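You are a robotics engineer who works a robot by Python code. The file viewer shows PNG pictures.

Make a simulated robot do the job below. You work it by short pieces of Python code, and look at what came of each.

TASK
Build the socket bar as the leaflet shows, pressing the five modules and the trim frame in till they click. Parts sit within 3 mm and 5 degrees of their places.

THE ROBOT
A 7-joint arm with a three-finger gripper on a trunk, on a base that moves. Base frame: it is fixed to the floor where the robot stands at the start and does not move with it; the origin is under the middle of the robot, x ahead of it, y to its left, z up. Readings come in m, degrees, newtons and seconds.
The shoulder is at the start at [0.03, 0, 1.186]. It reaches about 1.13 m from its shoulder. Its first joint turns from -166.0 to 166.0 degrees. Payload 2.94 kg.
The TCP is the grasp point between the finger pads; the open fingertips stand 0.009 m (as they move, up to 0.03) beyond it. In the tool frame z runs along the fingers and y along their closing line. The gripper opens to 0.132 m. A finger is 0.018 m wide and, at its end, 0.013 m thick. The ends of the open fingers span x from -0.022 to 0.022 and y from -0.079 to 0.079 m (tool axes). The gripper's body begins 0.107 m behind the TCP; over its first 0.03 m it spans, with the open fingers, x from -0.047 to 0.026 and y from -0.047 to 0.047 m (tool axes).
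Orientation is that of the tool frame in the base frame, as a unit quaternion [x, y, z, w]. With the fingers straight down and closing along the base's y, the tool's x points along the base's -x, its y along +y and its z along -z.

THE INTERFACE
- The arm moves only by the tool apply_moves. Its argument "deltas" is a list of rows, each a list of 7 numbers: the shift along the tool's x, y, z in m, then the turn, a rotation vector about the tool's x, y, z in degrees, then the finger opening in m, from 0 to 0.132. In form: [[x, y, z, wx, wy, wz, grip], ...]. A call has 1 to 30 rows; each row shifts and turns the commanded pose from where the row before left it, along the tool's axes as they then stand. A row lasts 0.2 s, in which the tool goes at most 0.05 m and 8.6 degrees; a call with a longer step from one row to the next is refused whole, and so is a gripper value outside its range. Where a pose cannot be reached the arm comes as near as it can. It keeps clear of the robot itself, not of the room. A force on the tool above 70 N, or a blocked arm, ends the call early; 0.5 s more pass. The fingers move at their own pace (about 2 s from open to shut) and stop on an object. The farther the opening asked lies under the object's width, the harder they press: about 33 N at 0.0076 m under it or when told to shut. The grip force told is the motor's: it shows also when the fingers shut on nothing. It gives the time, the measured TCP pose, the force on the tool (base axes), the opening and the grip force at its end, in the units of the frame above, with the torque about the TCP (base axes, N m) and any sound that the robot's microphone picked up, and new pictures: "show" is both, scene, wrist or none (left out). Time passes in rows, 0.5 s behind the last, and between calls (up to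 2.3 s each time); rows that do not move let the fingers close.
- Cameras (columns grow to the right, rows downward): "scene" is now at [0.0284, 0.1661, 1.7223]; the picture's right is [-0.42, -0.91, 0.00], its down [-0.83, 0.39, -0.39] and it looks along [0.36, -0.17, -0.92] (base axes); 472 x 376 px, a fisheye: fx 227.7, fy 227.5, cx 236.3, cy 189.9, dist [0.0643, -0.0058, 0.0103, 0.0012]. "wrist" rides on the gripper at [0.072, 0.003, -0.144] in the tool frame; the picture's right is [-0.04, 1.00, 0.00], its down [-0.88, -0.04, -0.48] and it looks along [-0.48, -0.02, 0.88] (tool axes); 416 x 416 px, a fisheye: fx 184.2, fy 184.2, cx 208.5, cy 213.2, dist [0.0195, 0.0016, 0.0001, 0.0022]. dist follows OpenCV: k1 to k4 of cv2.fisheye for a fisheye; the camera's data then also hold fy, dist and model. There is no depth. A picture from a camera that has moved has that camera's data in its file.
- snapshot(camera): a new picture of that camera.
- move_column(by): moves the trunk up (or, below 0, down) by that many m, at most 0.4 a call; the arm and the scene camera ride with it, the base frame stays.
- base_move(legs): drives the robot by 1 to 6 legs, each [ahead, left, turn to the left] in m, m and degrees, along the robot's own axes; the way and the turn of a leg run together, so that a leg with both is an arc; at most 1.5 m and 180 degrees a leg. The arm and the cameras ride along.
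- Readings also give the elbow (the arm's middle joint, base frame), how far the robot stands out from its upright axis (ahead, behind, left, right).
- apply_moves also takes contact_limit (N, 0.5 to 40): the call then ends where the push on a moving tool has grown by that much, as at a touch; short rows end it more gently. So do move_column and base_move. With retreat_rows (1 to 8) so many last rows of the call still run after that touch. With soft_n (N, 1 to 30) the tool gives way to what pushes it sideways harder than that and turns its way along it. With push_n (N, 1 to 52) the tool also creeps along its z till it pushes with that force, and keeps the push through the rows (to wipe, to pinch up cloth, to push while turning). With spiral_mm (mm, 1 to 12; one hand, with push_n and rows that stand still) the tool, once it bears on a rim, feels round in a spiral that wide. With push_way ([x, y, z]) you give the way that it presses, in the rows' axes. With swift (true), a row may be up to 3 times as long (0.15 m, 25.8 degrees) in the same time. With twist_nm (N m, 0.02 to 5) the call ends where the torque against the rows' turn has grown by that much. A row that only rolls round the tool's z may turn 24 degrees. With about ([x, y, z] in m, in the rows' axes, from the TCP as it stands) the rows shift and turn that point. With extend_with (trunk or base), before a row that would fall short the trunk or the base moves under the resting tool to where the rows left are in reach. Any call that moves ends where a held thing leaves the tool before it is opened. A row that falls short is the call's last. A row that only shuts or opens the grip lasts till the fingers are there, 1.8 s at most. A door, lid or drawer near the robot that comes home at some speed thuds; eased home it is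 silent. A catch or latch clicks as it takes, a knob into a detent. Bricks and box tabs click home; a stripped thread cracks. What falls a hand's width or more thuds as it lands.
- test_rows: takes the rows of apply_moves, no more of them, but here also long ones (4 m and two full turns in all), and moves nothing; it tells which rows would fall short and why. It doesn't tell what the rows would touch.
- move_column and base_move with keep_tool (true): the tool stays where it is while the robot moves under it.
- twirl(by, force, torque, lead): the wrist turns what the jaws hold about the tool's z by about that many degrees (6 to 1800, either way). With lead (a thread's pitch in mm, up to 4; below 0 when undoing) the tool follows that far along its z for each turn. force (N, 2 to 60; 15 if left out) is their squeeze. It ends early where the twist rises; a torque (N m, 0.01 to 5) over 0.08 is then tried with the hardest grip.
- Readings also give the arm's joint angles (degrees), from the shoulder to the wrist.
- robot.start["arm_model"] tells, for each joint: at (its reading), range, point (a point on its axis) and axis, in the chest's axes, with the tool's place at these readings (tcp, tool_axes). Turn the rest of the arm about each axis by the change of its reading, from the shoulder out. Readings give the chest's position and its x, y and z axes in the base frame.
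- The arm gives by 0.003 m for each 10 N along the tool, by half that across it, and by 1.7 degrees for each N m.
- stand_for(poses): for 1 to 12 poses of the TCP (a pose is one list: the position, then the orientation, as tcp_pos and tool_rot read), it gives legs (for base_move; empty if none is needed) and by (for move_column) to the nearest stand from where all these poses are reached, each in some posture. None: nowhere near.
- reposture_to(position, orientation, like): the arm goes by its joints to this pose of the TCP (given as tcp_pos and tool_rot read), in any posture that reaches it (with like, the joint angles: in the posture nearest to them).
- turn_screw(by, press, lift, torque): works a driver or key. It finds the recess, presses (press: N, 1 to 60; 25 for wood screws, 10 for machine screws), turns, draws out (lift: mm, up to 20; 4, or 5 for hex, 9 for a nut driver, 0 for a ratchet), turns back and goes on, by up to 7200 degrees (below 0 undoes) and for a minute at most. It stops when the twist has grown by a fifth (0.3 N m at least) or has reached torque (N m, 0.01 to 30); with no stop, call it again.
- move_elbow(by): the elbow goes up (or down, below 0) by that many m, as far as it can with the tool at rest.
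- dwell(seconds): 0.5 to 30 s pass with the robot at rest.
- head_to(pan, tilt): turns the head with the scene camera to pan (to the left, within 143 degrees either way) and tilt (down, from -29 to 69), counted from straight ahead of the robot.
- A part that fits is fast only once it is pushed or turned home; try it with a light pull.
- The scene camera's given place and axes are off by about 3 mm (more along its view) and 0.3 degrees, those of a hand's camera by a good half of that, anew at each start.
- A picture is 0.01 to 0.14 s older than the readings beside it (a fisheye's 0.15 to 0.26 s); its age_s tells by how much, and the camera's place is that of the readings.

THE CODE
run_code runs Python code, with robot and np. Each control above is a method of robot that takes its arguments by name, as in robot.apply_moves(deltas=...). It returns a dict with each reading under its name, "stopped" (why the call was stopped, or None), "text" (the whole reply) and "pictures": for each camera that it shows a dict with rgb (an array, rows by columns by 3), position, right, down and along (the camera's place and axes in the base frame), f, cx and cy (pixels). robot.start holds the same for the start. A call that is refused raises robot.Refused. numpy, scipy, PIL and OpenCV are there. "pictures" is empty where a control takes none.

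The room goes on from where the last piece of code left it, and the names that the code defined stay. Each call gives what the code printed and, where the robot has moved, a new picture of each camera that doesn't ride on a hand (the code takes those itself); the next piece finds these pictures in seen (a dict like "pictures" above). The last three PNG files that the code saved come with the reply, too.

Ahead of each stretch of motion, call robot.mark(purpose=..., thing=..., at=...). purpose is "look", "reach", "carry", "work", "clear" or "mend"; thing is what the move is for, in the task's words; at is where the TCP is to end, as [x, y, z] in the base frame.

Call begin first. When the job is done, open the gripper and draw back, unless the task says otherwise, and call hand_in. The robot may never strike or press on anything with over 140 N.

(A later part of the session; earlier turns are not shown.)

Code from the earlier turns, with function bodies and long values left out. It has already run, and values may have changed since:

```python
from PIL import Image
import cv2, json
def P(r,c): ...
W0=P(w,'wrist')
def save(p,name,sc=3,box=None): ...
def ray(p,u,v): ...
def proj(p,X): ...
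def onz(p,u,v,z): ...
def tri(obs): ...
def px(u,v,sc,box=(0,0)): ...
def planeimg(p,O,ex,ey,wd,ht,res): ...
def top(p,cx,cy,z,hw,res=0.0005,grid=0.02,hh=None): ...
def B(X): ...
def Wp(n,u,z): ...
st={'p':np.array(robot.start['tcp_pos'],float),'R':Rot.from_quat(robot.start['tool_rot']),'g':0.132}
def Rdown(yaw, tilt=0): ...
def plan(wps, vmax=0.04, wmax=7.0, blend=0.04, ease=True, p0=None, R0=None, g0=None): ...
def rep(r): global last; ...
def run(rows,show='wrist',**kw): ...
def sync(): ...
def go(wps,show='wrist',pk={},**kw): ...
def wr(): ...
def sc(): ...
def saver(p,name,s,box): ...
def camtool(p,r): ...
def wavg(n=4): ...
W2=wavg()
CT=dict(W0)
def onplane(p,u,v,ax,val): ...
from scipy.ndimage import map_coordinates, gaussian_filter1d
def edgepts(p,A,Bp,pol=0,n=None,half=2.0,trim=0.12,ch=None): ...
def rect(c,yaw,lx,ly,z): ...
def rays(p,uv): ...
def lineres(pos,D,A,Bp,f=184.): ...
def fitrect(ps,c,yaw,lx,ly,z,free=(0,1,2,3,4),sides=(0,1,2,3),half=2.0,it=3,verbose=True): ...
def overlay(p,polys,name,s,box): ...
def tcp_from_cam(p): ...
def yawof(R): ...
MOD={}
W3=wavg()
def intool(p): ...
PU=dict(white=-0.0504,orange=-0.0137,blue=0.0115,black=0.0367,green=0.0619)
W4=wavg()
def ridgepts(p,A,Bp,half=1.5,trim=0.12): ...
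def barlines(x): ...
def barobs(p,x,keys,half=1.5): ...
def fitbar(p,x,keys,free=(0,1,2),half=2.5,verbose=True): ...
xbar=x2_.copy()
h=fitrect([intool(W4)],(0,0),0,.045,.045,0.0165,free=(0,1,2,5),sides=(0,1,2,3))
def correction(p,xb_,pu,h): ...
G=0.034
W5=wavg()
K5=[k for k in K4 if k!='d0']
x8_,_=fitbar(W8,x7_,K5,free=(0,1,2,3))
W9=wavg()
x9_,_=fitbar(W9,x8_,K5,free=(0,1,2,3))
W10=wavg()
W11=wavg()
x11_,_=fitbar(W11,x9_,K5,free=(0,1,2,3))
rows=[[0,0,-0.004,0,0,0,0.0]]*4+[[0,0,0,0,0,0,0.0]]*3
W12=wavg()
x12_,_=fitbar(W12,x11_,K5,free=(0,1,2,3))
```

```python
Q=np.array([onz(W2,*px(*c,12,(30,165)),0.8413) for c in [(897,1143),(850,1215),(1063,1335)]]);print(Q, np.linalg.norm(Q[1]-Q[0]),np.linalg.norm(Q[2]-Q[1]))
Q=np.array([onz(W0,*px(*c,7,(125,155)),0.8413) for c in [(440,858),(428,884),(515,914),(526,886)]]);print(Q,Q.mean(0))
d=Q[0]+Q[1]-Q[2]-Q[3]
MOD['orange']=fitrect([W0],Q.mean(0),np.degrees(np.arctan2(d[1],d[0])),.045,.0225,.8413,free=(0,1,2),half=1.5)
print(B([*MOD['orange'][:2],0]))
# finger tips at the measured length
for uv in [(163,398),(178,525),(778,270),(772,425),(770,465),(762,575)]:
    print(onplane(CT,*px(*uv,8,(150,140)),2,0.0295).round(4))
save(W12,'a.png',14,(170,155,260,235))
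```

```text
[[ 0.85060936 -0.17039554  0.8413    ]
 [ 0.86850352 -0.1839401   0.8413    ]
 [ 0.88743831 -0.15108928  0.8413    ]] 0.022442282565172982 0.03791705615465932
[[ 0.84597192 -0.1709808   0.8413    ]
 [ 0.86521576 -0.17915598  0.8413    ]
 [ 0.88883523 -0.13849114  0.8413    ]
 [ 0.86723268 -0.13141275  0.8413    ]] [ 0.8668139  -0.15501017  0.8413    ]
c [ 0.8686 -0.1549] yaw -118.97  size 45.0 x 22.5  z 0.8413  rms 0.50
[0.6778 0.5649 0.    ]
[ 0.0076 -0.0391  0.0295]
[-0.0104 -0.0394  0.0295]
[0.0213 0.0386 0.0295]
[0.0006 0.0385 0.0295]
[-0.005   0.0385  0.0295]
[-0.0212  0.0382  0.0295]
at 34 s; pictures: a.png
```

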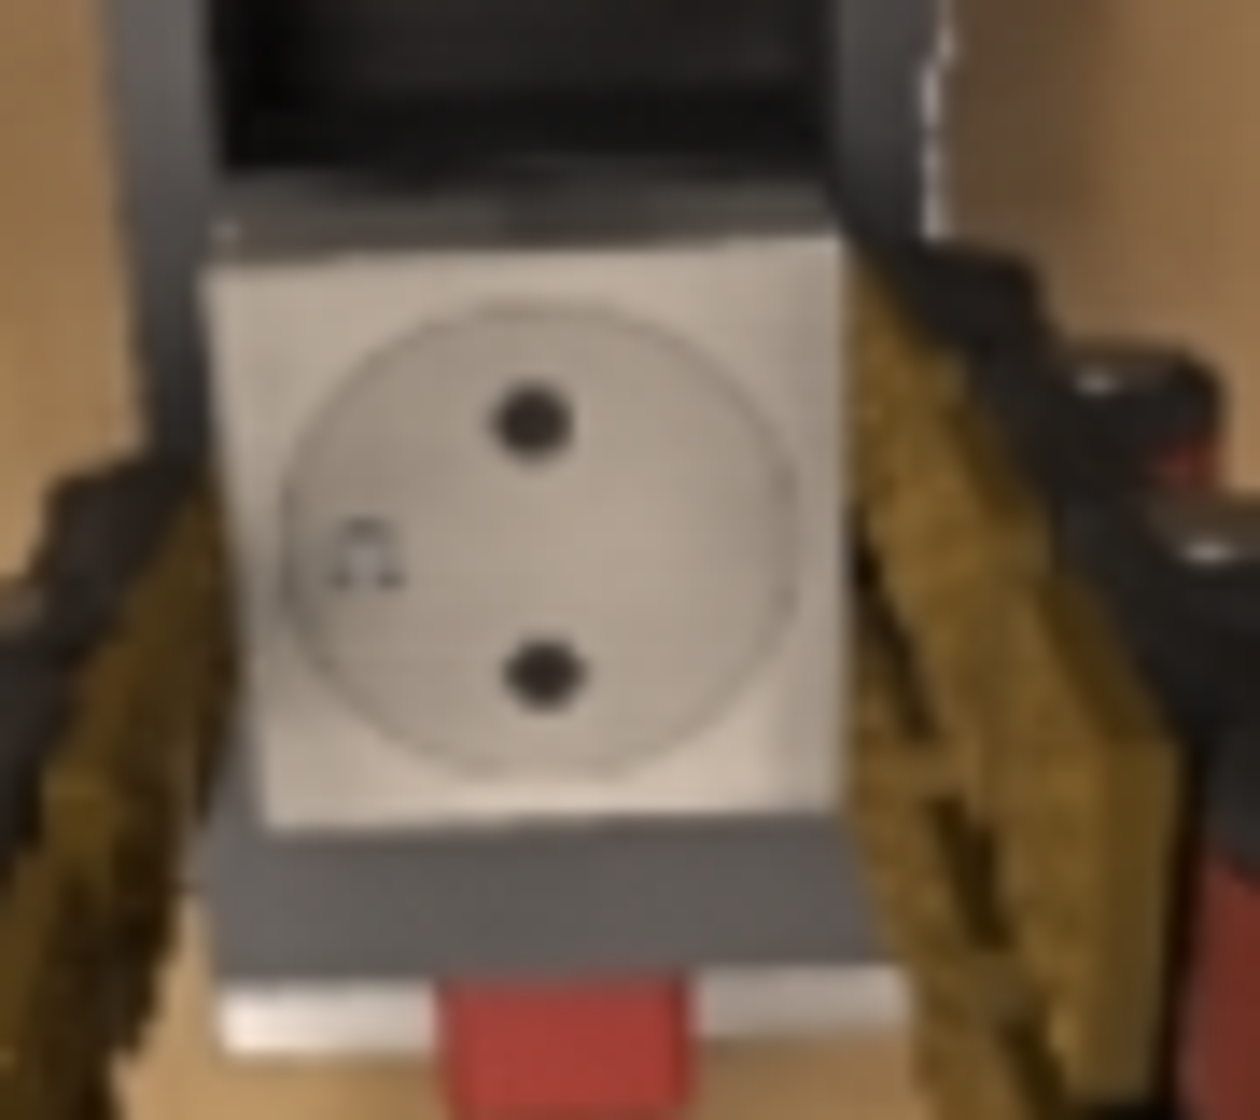

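```python
st['p']=np.array([0.5905,-0.0255,0.8900]); st['R']=Rdown(119.8)
OFF=-0.011
def grasp_pose(m,z,off=OFF):
    R=Rdown(m[2]+90); return np.array([m[0],m[1],z])-R.apply([off,-0.0005,0]),R
hp,hR=grasp_pose(MOD['orange'],0.897)
robot.mark(purpose='clear',thing='white socket module',at=[0.5905,-0.0255,0.91])
r=run([[0,0,0,0,0,0,0.056]],show=None)
robot.mark(purpose='reach',thing='orange module',at=[float(hp[0]),float(hp[1]),0.866])
r=go([(st['p']+[0,0,0.028],Rdown(118),0.062),(hp,hR,0.066)],show=None,pk=dict(blend=0.015,vmax=0.03,wmax=7.8))
W13=wavg(); save(W13,'a.png',3); print(tcp_from_cam(W13)[0],yawof(tcp_from_cam(W13)[1]))
```

```text
{'stopped': None, 'time': 35.4, 'tcp_pos': [0.591, -0.0252, 0.8915], 'tool_rot': [0.865, -0.502, 0.003, -0.001], 'wrist_force': [0.1, 0.6, 0.2], 'mean force': [-0.17, 0.49, -2.48], 'moment': [0.03, -0.03, -0.03], 'grip_width': 0.0559, 'grip_force': 0.0, 'joint angles': [2.7, 23.8, 30.1, 93.1, 0.1, 32.4, -122.5]}
  > mean force: [-0.17, 0.49, -2.48]
  > joints allow a turn about the tool's z of: [290.0, -50.0]
  err mm [0.5 0.3 1.5] deg [-0.07 -0.35 -0.06]
{'stopped': None, 'time': 40.3, 'tcp_pos': [0.8609, -0.1511, 0.8993], 'tool_rot': [0.25, 0.968, 0.002, -0.001], 'wrist_force': [-0.3, -0.7, 0.4], 'moment': [-0.02, 0.0, -0.02], 'grip_width': 0.0654, 'grip_force': 0.0, 'joint angles': [10.4, 69.3, 5.2, 36.7, 0.3, 68.5, 18.4]}
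  > joints allow a turn about the tool's z of: [150.0, -190.0]
  err mm [ 1.6 -2.   2.3] deg [0.25 0.05 0.01]
[ 0.85880276 -0.15092249  0.8998305 ] -29.01865881251642
at 40 s; pictures: scene, a.png
```

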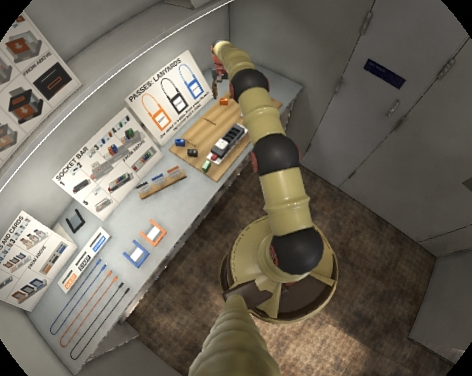

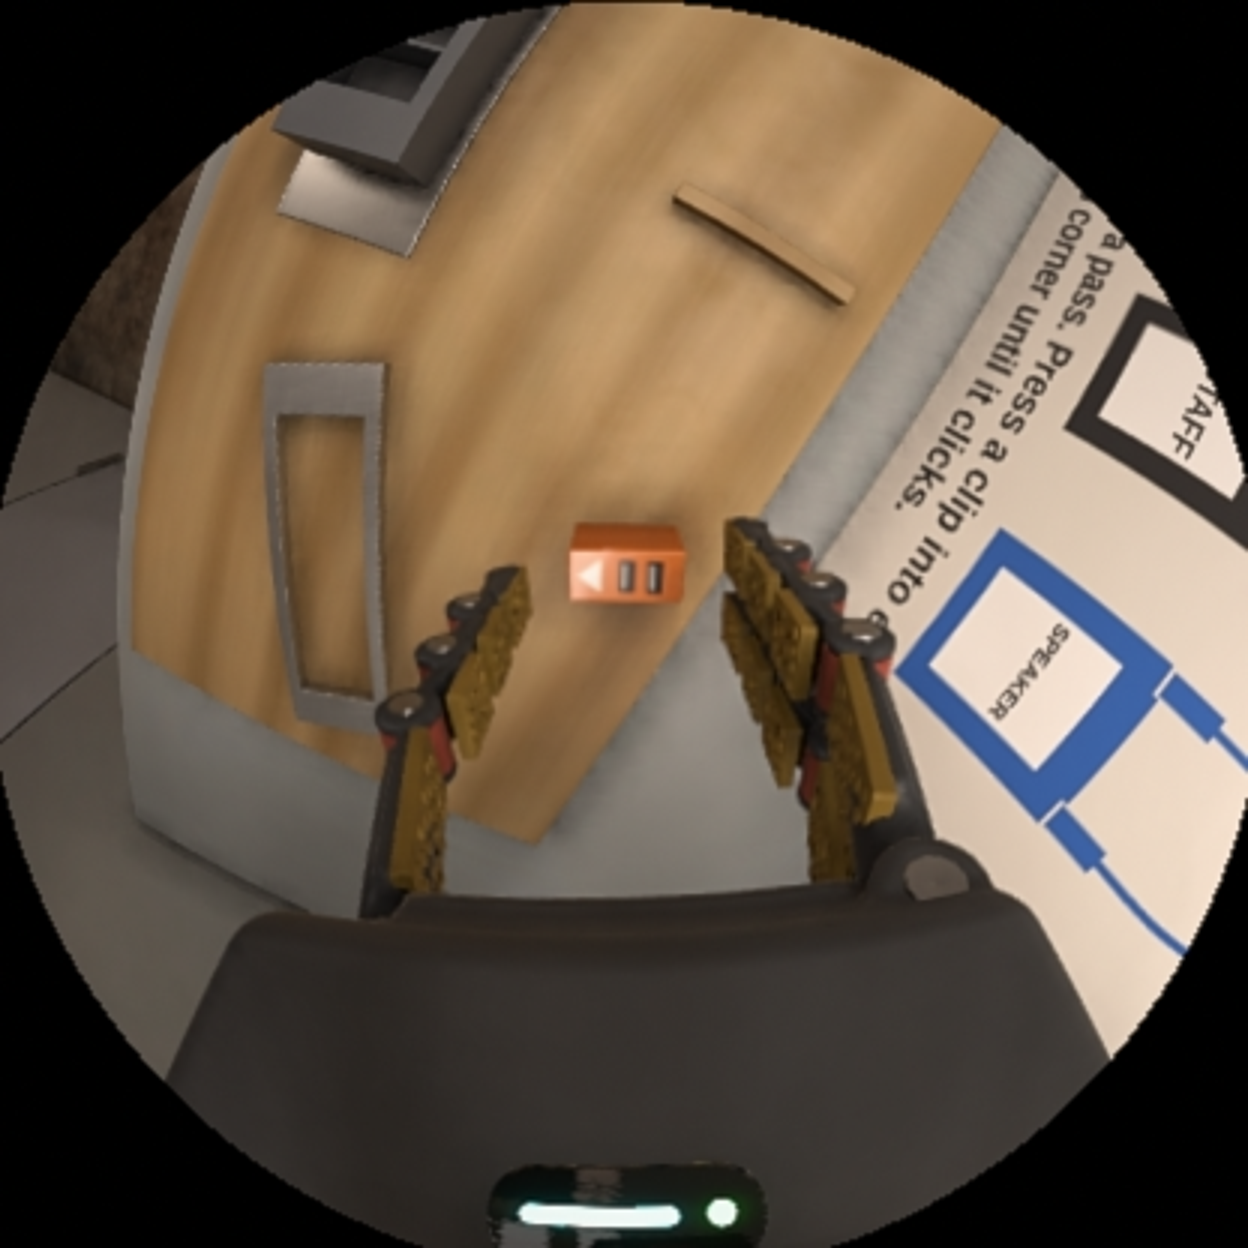

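```python
W13=wavg()
Q=np.array([onz(W13,*px(*c,3),0.8413) for c in [(569,552),(570,601),(683,602),(686,554)]]); d=Q[0]+Q[1]-Q[2]-Q[3]
mo=fitrect([W13],Q.mean(0),np.degrees(np.arctan2(d[1],d[0])),.045,.0225,.8413,half=1.5)
mo2=fitrect([W13],mo[:2],mo[2],.045,.0225,.8413,free=(0,1,2,5),half=1.5)
overlay(W13,[rect(mo[:2],*mo[2:])],'a.png',20,(180,165,240,210))
Q=np.array([onz(W13,*px(*c,3),0.812) for c in [(278,414),(364,416),(372,699),(297,686)]]); d=Q[0]+Q[1]-Q[2]-Q[3]
fi=fitrect([W13],Q.mean(0),np.degrees(np.arctan2(d[1],d[0])),.147,.046,.812,half=2)
fo=fitrect([W13],fi[:2],fi[2],.193,.061,.812,half=2.5)
overlay(W13,[rect(fi[:2],*fi[2:]),rect(fo[:2],*fo[2:])],'b.png',10,(75,110,145,255))
```

```text
c [ 0.8662 -0.1552] yaw -122.47  size 45.1 x 21.4  z 0.8413  rms 0.22
c [ 0.8673 -0.1559] yaw -122.39  size 45.0 x 22.5  z 0.8382  rms 0.41
c [ 0.7915 -0.2841] yaw 139.38  size 150.2 x 46.3  z 0.8120  rms 0.25
c [ 0.7918 -0.2848] yaw 139.34  size 198.1 x 63.1  z 0.8120  rms 0.20
at 40 s; pictures: a.png, b.png
```

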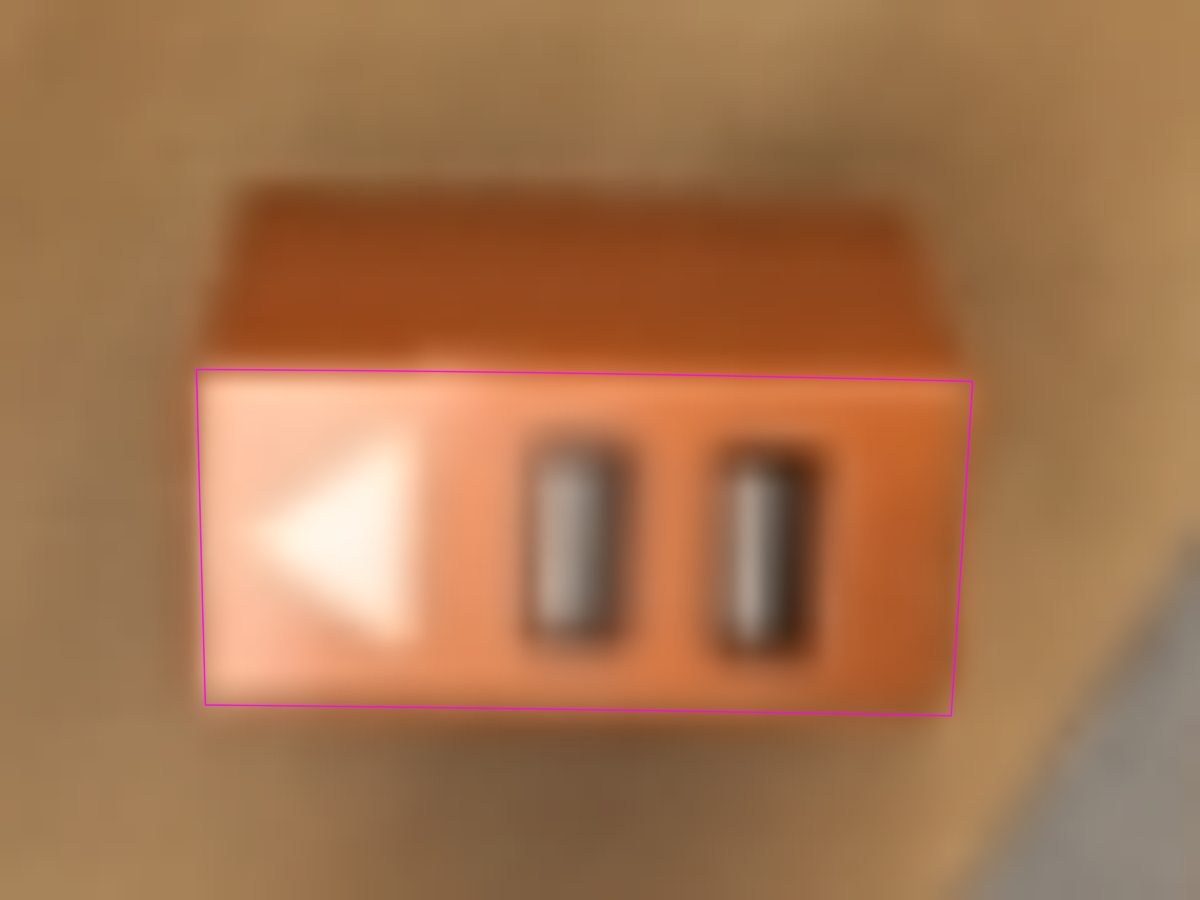

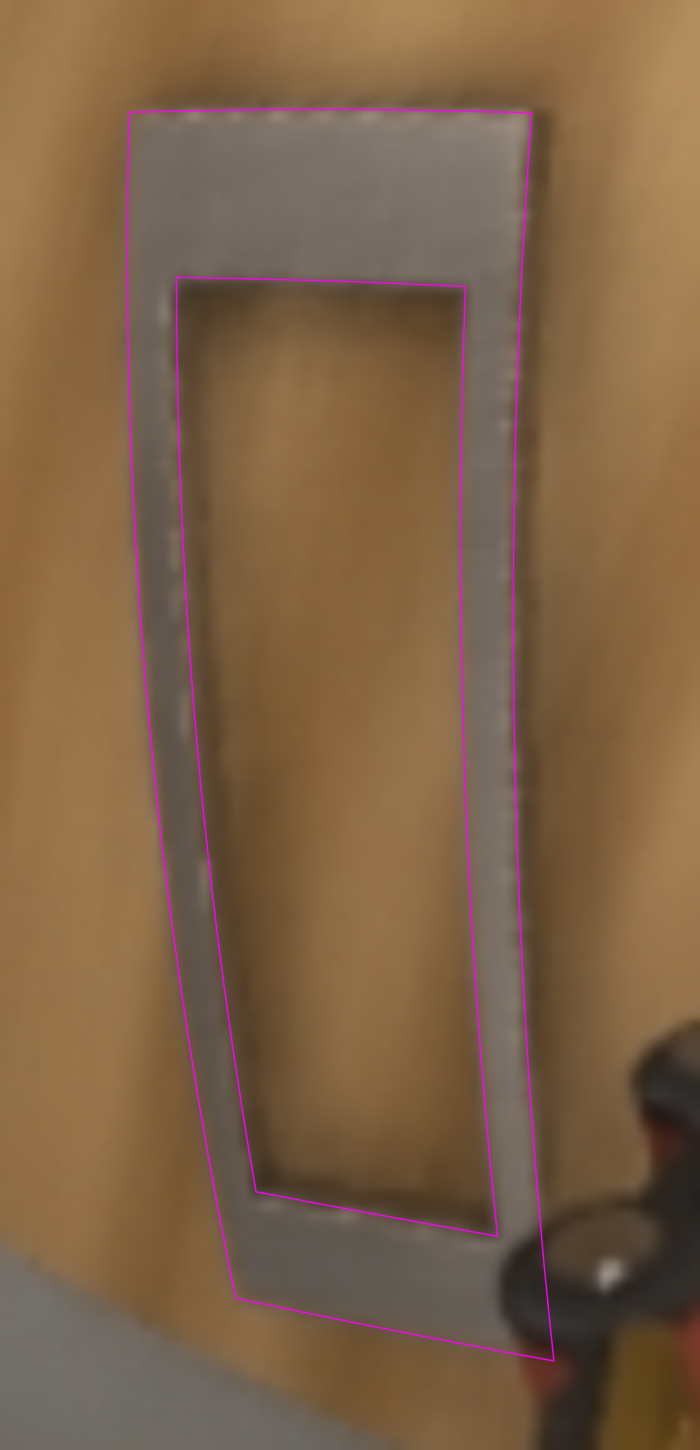

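```python
def resync(p):
    tp,R=tcp_from_cam(p); st['p']=tp; st['R']=Rdown(yawof(R))
resync(W13)
gp,gR=grasp_pose(mo,0.8658)
rows=plan([(gp,gR,0.056)],vmax=0.015)+[[0,0,0,0,0,0,0.056],[0,0,0,0,0,0,G],[0,0,0,0,0,0,G]]
r=run(rows,show=None)
W14=wavg(); print(tcp_from_cam(W14)[0])
def held(p,x0=(OFF,-0.0005,0,0.0245),half=2.0,free=(0,1,2,5)):
    return fitrect([intool(p)],x0[:2],x0[2],.022,.045,x0[3],free=free,half=half)
h=held(W14); overlay(intool(W14),[rect(h[:2],*h[2:])],'a.png',12,(160,150,265,250))
```

```text
{'stopped': None, 'time': 43.1, 'tcp_pos': [0.8582, -0.149, 0.8649], 'tool_rot': [0.281, 0.96, 0.001, -0.001], 'wrist_force': [0.0, -0.3, -0.5], 'mean force': [0.18, 0.04, -0.07], 'moment': [0.03, 0.0, -0.01], 'grip_width': 0.0434, 'grip_force': 27.1, 'joint angles': [10.3, 71.3, 6.0, 36.2, 0.2, 66.3, 22.3]}
  > mean force: [0.18, 0.04, -0.07]
  > joints allow a turn about the tool's z of: [150.0, -190.0]
  err mm [ 1.  -0.1 -0.9] deg [ 0.14  0.08 -0.16]
[ 0.85796805 -0.1487446   0.86539812]
c [-0.0116 -0.0002] yaw 0.38  size 22.0 x 45.0  z 0.0252  rms 0.37
at 43 s; pictures: scene, a.png
```

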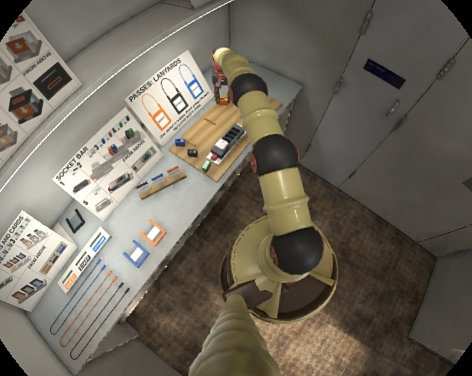

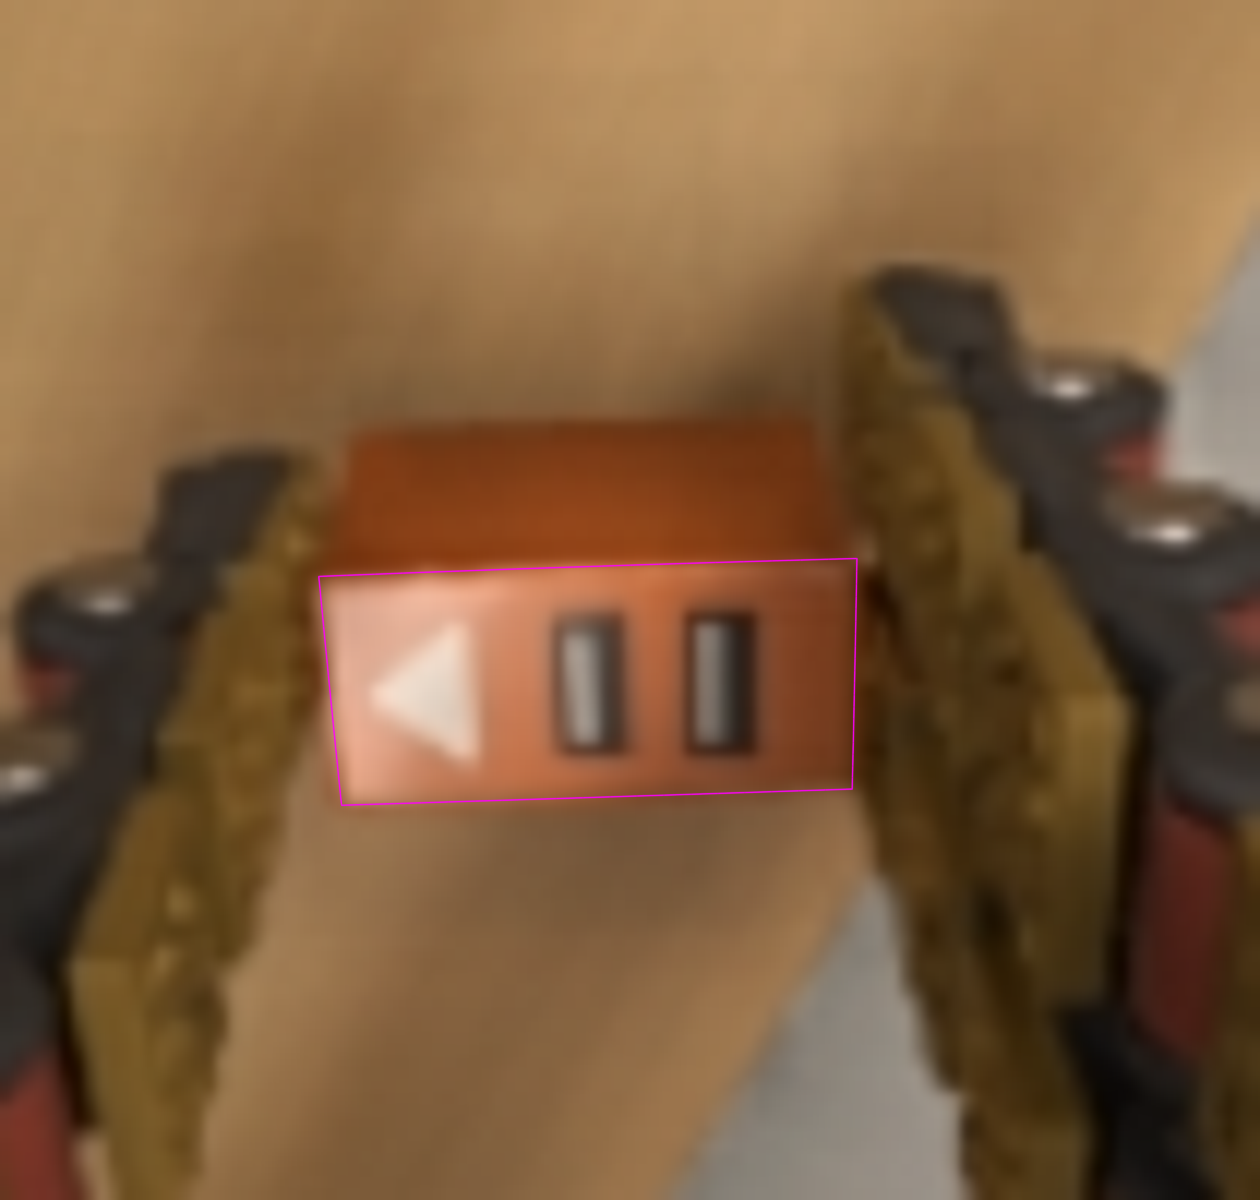

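```python
CB=np.array([0.6163,-0.0693,0.846]); YB=29.75
a=np.radians(YB); N=np.array([np.cos(a),np.sin(a),0]); U=np.array([np.sin(a),-np.cos(a),0])
xbar[:4]=[CB[0],CB[1],YB,0.846]
def hover_pose(name,h,gap=0.005):
    R=Rdown(YB+90); t=CB+U*PU[name]-R.apply([h[0],h[1],0]); t[2]=0.846+h[5]+0.0345+gap; return t,R
resync(W14)
t,Ri=hover_pose('orange',h)
robot.mark(purpose='carry',thing='orange module',at=[float(t[0]),float(t[1]),0.883])
y0=yawof(st['R'])
wps=[(st['p']+[-0.004,0,0.03],Rdown(y0+3),G),((st['p']+t)/2*[1,1,0]+[0,0,0.928],Rdown((y0+119.75)/2),G),(t+U*0.004+[0,0,0.018],Rdown(117),G),(t,Ri,G)]
r=go(wps,show=None,pk=dict(blend=0.02,vmax=0.02,wmax=7.8))
r=robot.dwell(seconds=0.5);rep(r)
W15=wavg(); print(tcp_from_cam(W15)[0],yawof(tcp_from_cam(W15)[1]))
K=['e1','d3','d2','f4','b4','f3','b3','f2','b2']
xx,_=fitbar(W15,xbar,K,free=(0,1,2,3))
h=held(W15,(h[0],h[1],h[2],h[5])); c=correction(W15,xx,PU['orange'],h)
overlay(intool(W15),[rect(h[:2],*h[2:])],'a.png',9,(150,90,270,260))
```

```text
{'stopped': None, 'time': 48.4, 'tcp_pos': [0.6145, -0.0662, 0.912], 'tool_rot': [0.864, -0.503, -0.001, 0.0], 'wrist_force': [0.3, -0.5, -0.7], 'moment': [-0.02, 0.01, -0.01], 'grip_width': 0.0434, 'grip_force': 27.1, 'joint angles': [6.6, 24.7, 29.6, 88.3, 0.1, 37.2, -126.3]}
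  > joints allow a turn about the tool's z of: [290.0, -40.0]
  err mm [-0.6  1.4  1.3] deg [ 0.06  0.1  -0.16]
{'stopped': None, 'time': 48.9, 'tcp_pos': [0.6146, -0.0663, 0.9119], 'tool_rot': [0.864, -0.503, -0.001, 0.0], 'wrist_force': [0.3, 0.8, 0.2], 'mean force': [0.33, 0.28, -0.04], 'moment': [-0.03, 0.0, -0.01], 'grip_width': 0.0434, 'grip_force': 26.8, 'joint angles': [6.6, 24.7, 29.6, 88.2, 0.1, 37.3, -126.3]}
  > mean force: [0.33, 0.28, -0.04]
[ 0.61336052 -0.06707993  0.91038255] 119.54593384092573
[ 6.15800e-01 -6.86000e-02  2.97371e+01  8.45500e-01  1.46500e-01
  4.54000e-02  2.52000e-02 -2.63000e-02] rms 0.21
c [-0.011  -0.0008] yaw 1.00  size 22.0 x 45.0  z 0.0235  rms 0.30
tool dx -0.13 dy -0.79 mm, rim at tool z 64.9, dyaw(base) 1.19
at 49 s; pictures: scene, a.png
```

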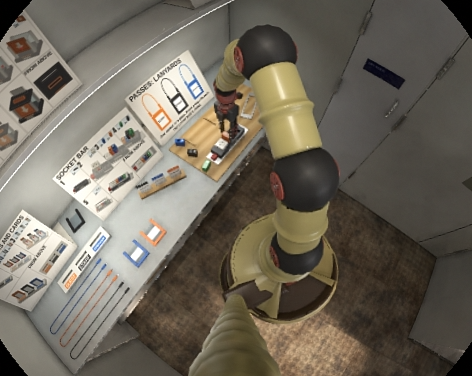

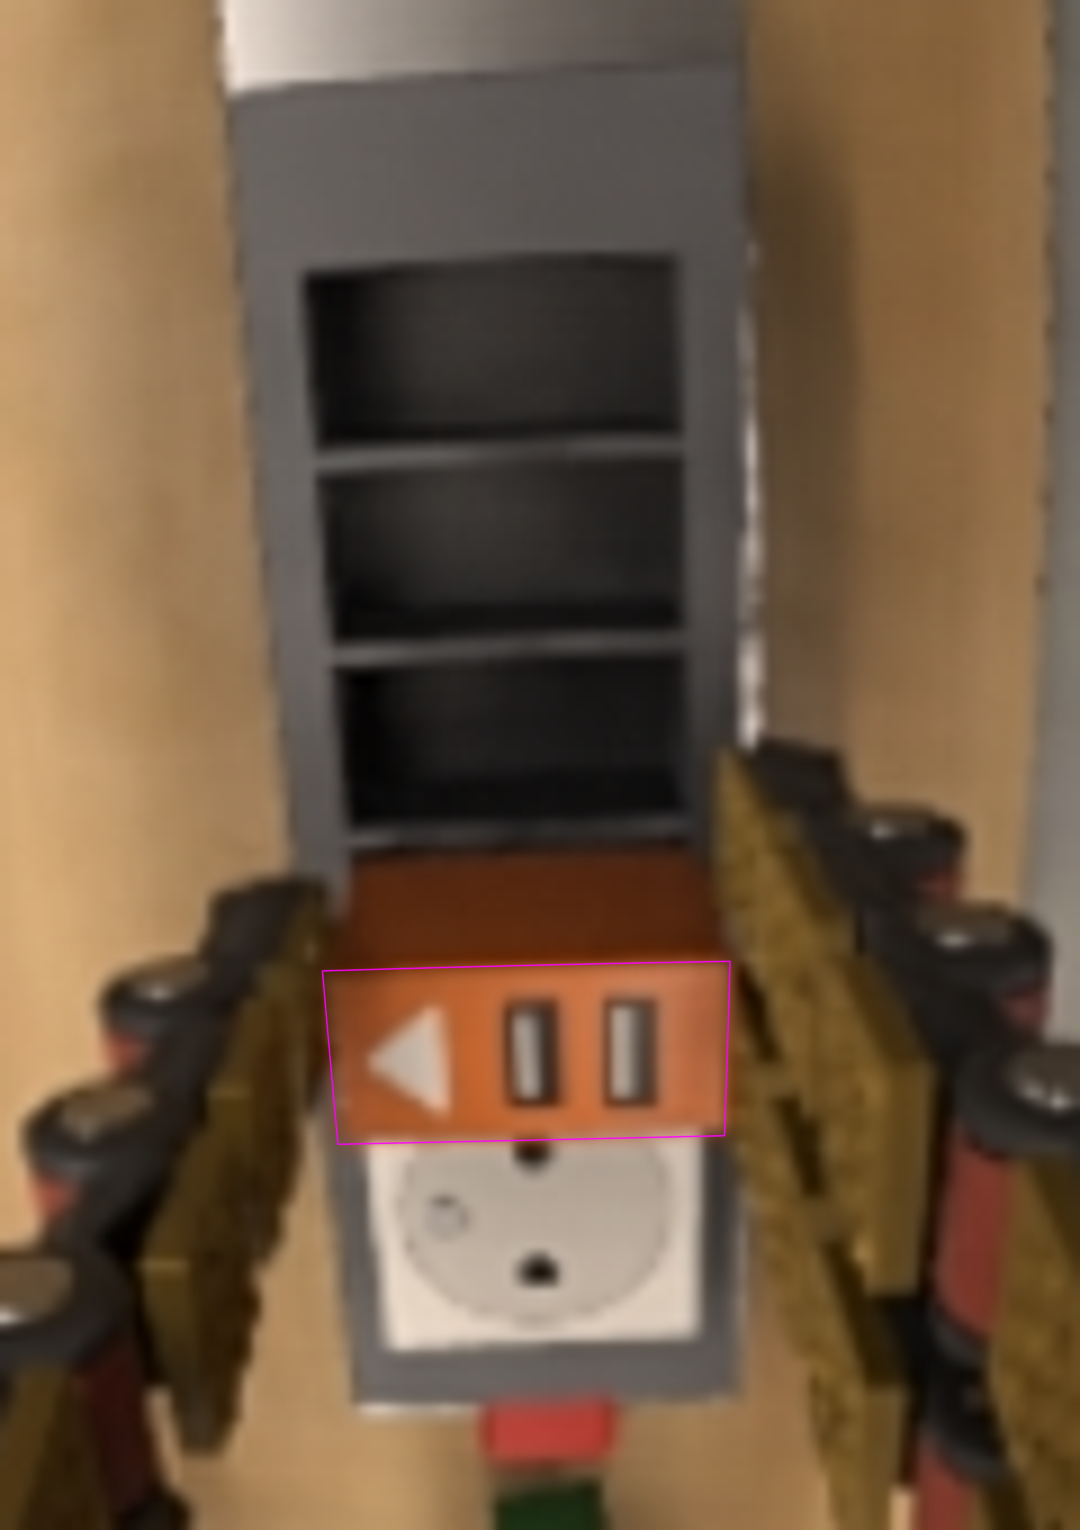

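```python
def prof(p,z,x0,x1,ys=np.linspace(-0.015,0.015,31)):
    q=intool(p); xs_=np.arange(x0,x1,0.00005)
    pr=np.mean([np.stack([map_coordinates(q['rgb'][...,c].astype(float),proj(q,np.stack([xs_,0*xs_+y,0*xs_+z],1))[:,::-1].T,order=3) for c in range(3)],1) for y in ys],0)
    return xs_,pr
def showprof(ps,name='a.png',z=0.056,x0=-0.045,x1=0.015):
    im=np.full((300*len(ps),int((x1-x0)/0.00005),3),255,np.uint8)
    for k,p in enumerate(ps):
        xs_,pr=prof(p,z,x0,x1)
        for x in np.arange(np.ceil(x0/0.002)*0.002,x1,0.002):
            u=int(round((x-x0)/0.00005)); cv2.line(im,(u,300*k),(u,300*k+299),(220,220,220),1); cv2.putText(im,'%d'%round(x*1e3),(u-10,300*k+295),0,0.4,(0,0,0),1)
        for c,col in enumerate([(255,0,0),(0,160,0),(0,0,255)]):
            cv2.polylines(im,[np.stack([np.arange(len(xs_)),300*k+280-pr[:,c]*1.2],1).astype(np.int32)],False,col,1,cv2.LINE_AA)
    Image.fromarray(im).save(name)
showprof([W14,W15]); showprof([W3,W4,W5],'b.png',z=0.050,x0=-0.04,x1=0.035)
save(W15,'c.png',20,(180,170,240,225))
```

```text
at 49 s; pictures: a.png, b.png, c.png
```

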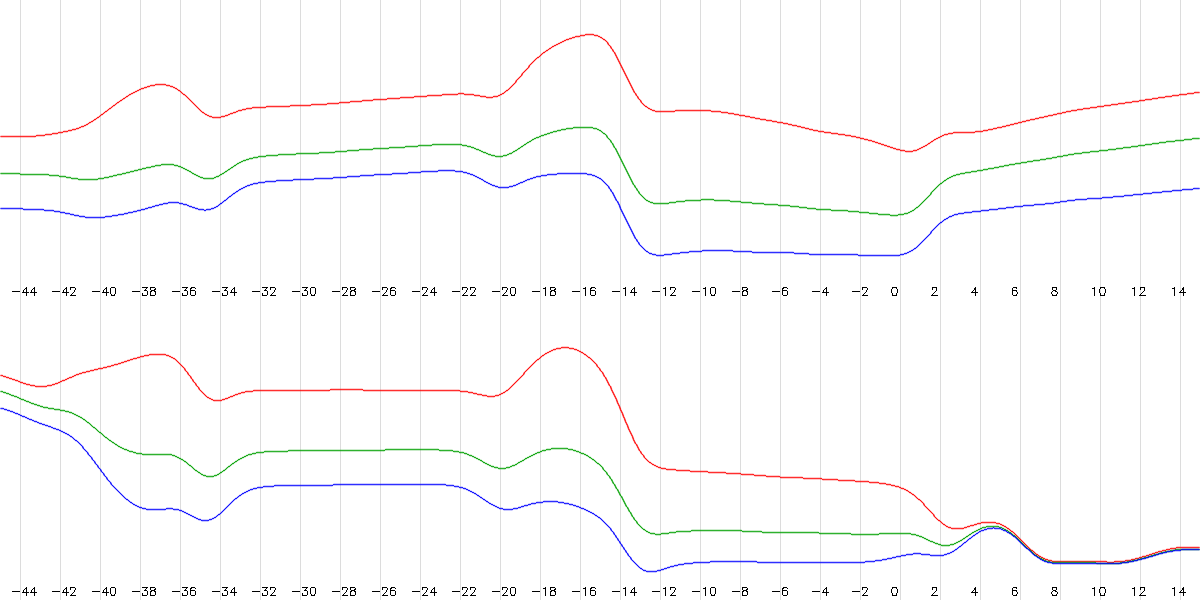

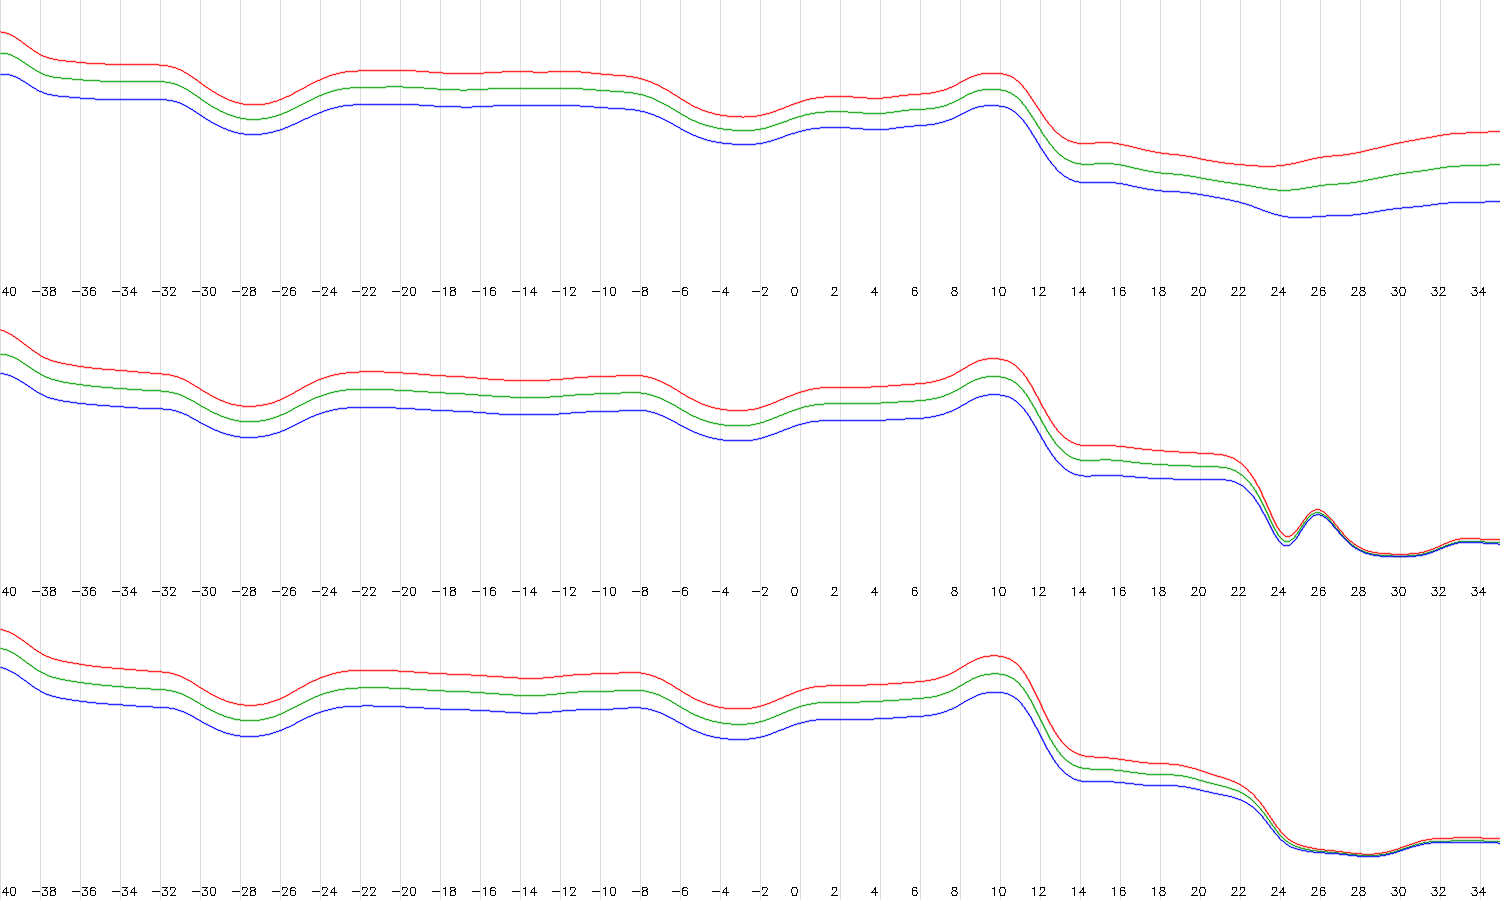

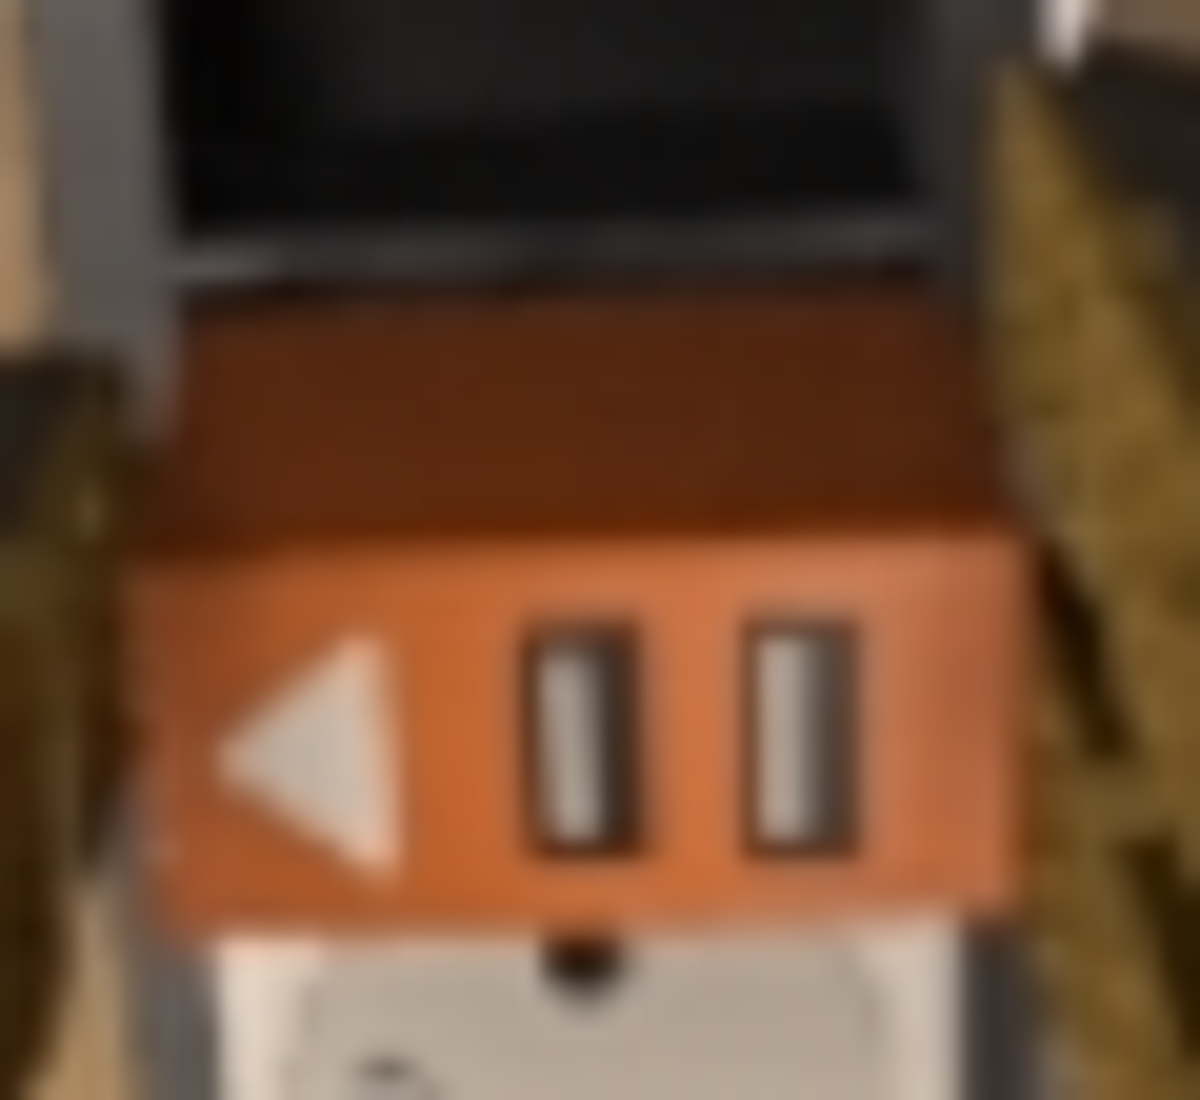

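```python
robot.mark(purpose='work',thing='orange module',at=[0.614,-0.066,0.883])
r=run([[-0.0005,-0.0007,0.003,0,0,-0.6,G],[0,0,0.002,0,0,0,G]],show=None)
r=run([[0,0,0,0,0,0,G]]*8,show=None,push_n=7); sync()
W16=wavg(); xx,_=fitbar(W16,xx,K,free=(0,1,2,3))
h2=held(W16,(h[0],h[1],h[2],h[5])); c=correction(W16,xx,PU['orange'],h2)
save(W16,'a.png',10,(155,140,265,260))
```

```text
{'stopped': None, 'time': 49.8, 'tcp_pos': [0.6164, -0.0669, 0.9057], 'tool_rot': [0.867, -0.498, -0.002, 0.001], 'wrist_force': [0.3, 0.7, -0.6], 'moment': [0.02, 0.0, -0.02], 'grip_width': 0.0434, 'grip_force': 26.7, 'joint angles': [6.5, 25.2, 29.8, 88.0, 0.0, 36.8, -126.9]}
  > joints allow a turn about the tool's z of: [300.0, -40.0]
  err mm [ 1.  -0.1  0. ] deg [ 0.01  0.26 -0.1 ]
{'stopped': None, 'time': 51.7, 'tcp_pos': [0.6147, -0.0655, 0.8925], 'tool_rot': [0.867, -0.498, -0.002, 0.0], 'wrist_force': [-2.2, 2.3, 2.5], 'mean force': [-0.72, 1.5, 1.46], 'moment': [0.1, 0.13, -0.02], 'grip_width': 0.0434, 'grip_force': 27.6, 'joint angles': [6.5, 26.4, 30.3, 87.5, 0.3, 35.7, -127.1]}
  > mean force: [-0.72, 1.5, 1.46]
  > joints allow a turn about the tool's z of: [300.0, -40.0]
  err mm [ -0.7   1.3 -13.2] deg [ 0.11  0.2  -0.1 ]
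[ 6.15300e-01 -6.89000e-02  2.98301e+01  8.45200e-01  1.46500e-01
  4.54000e-02  2.52000e-02 -2.63000e-02] rms 0.17
c [-0.0109 -0.0008] yaw 1.00  size 22.0 x 45.0  z 0.0235  rms 0.25
tool dx 1.13 dy 0.54 mm, rim at tool z 46.3, dyaw(base) 0.54
at 52 s; pictures: scene, a.png
```

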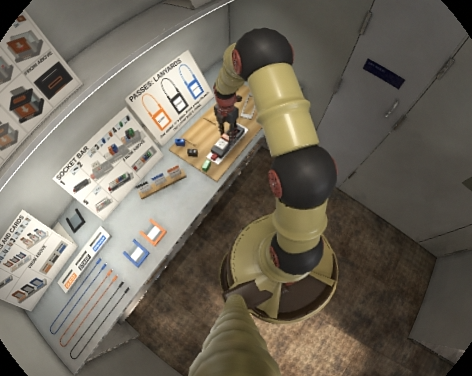

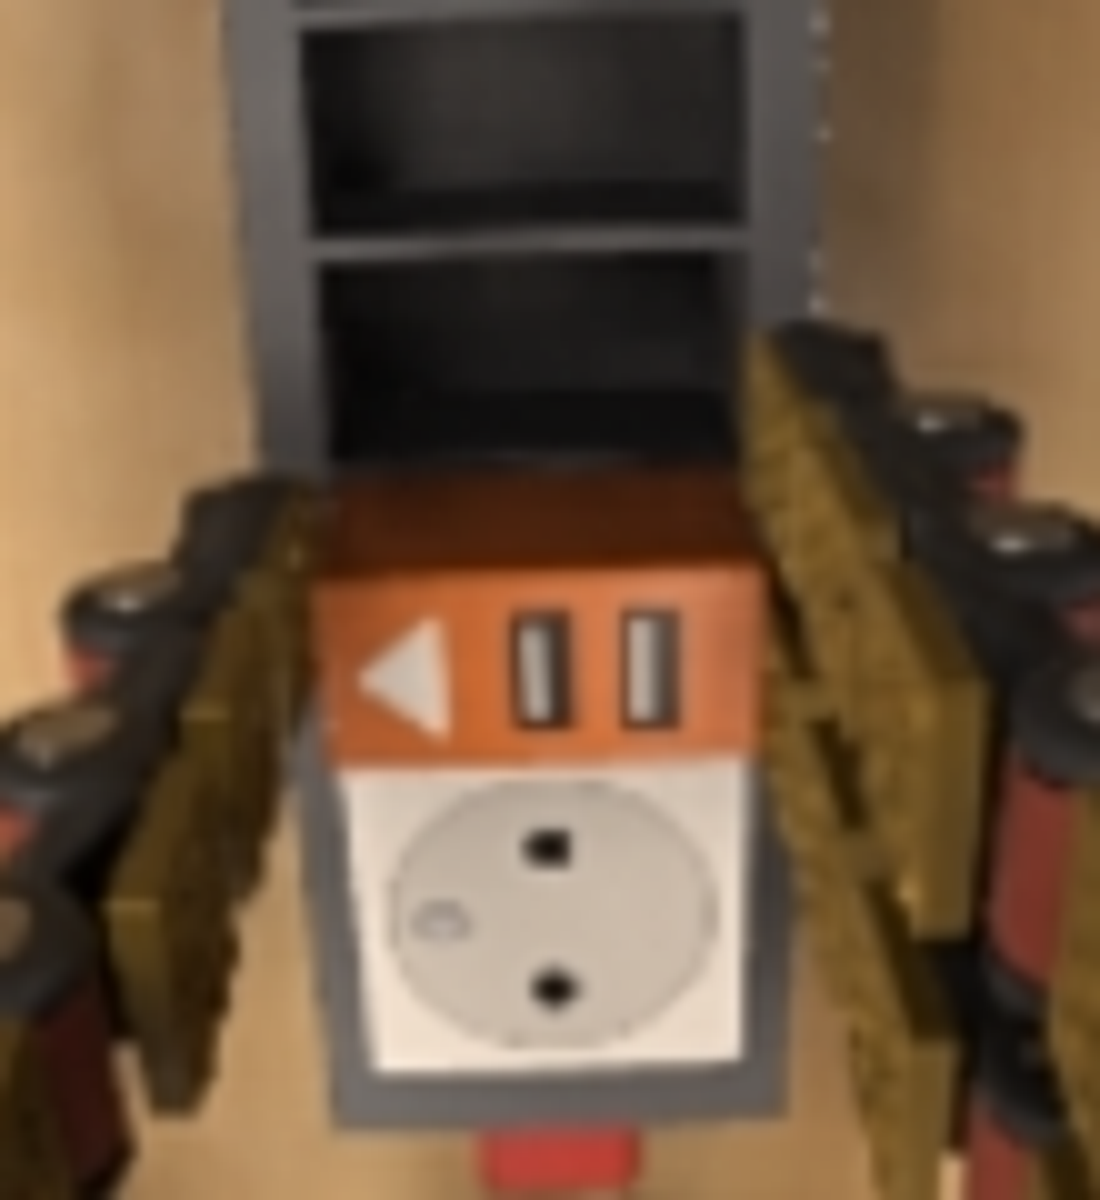

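```python
r=run([[-0.0002,0.0001,0,0,0,0,G]]*2+[[0,0,0,0,0,0,G]]*7,show=None,push_n=27); sync()
W17=wavg(); xx,_=fitbar(W17,xx,K,free=(0,1,2,3))
h2=held(W17,(h[0],h[1],h[2],h[5])); c=correction(W17,xx,PU['orange'],h2)
save(W17,'a.png',10,(155,140,265,260))
```

```text
{'stopped': None, 'time': 53.6, 'tcp_pos': [0.6157, -0.0648, 0.881], 'tool_rot': [0.868, -0.497, -0.003, 0.0], 'wrist_force': [-8.7, 0.0, 27.1], 'mean force': [-5.91, 0.79, 21.28], 'moment': [0.17, 0.32, 0.1], 'grip_width': 0.0434, 'grip_force': 27.0, 'joint angles': [6.5, 28.2, 30.5, 86.2, 0.4, 35.3, -127.2], 'heard': 'snap'}
  > mean force: [-5.91, 0.79, 21.28]
  > joints allow a turn about the tool's z of: [300.0, -40.0]
  > heard: snap
  err mm [  1.4   0.5 -11.5] deg [0.06 0.1  0.16]
[ 6.15300e-01 -6.87000e-02  2.96056e+01  8.46700e-01  1.46500e-01
  4.54000e-02  2.52000e-02 -2.63000e-02] rms 0.21
c [-0.0108 -0.0005] yaw 0.71  size 22.0 x 45.0  z 0.0232  rms 0.23
tool dx 1.08 dy 0.18 mm, rim at tool z 33.9, dyaw(base) 0.02
at 54 s; pictures: scene, a.png
```

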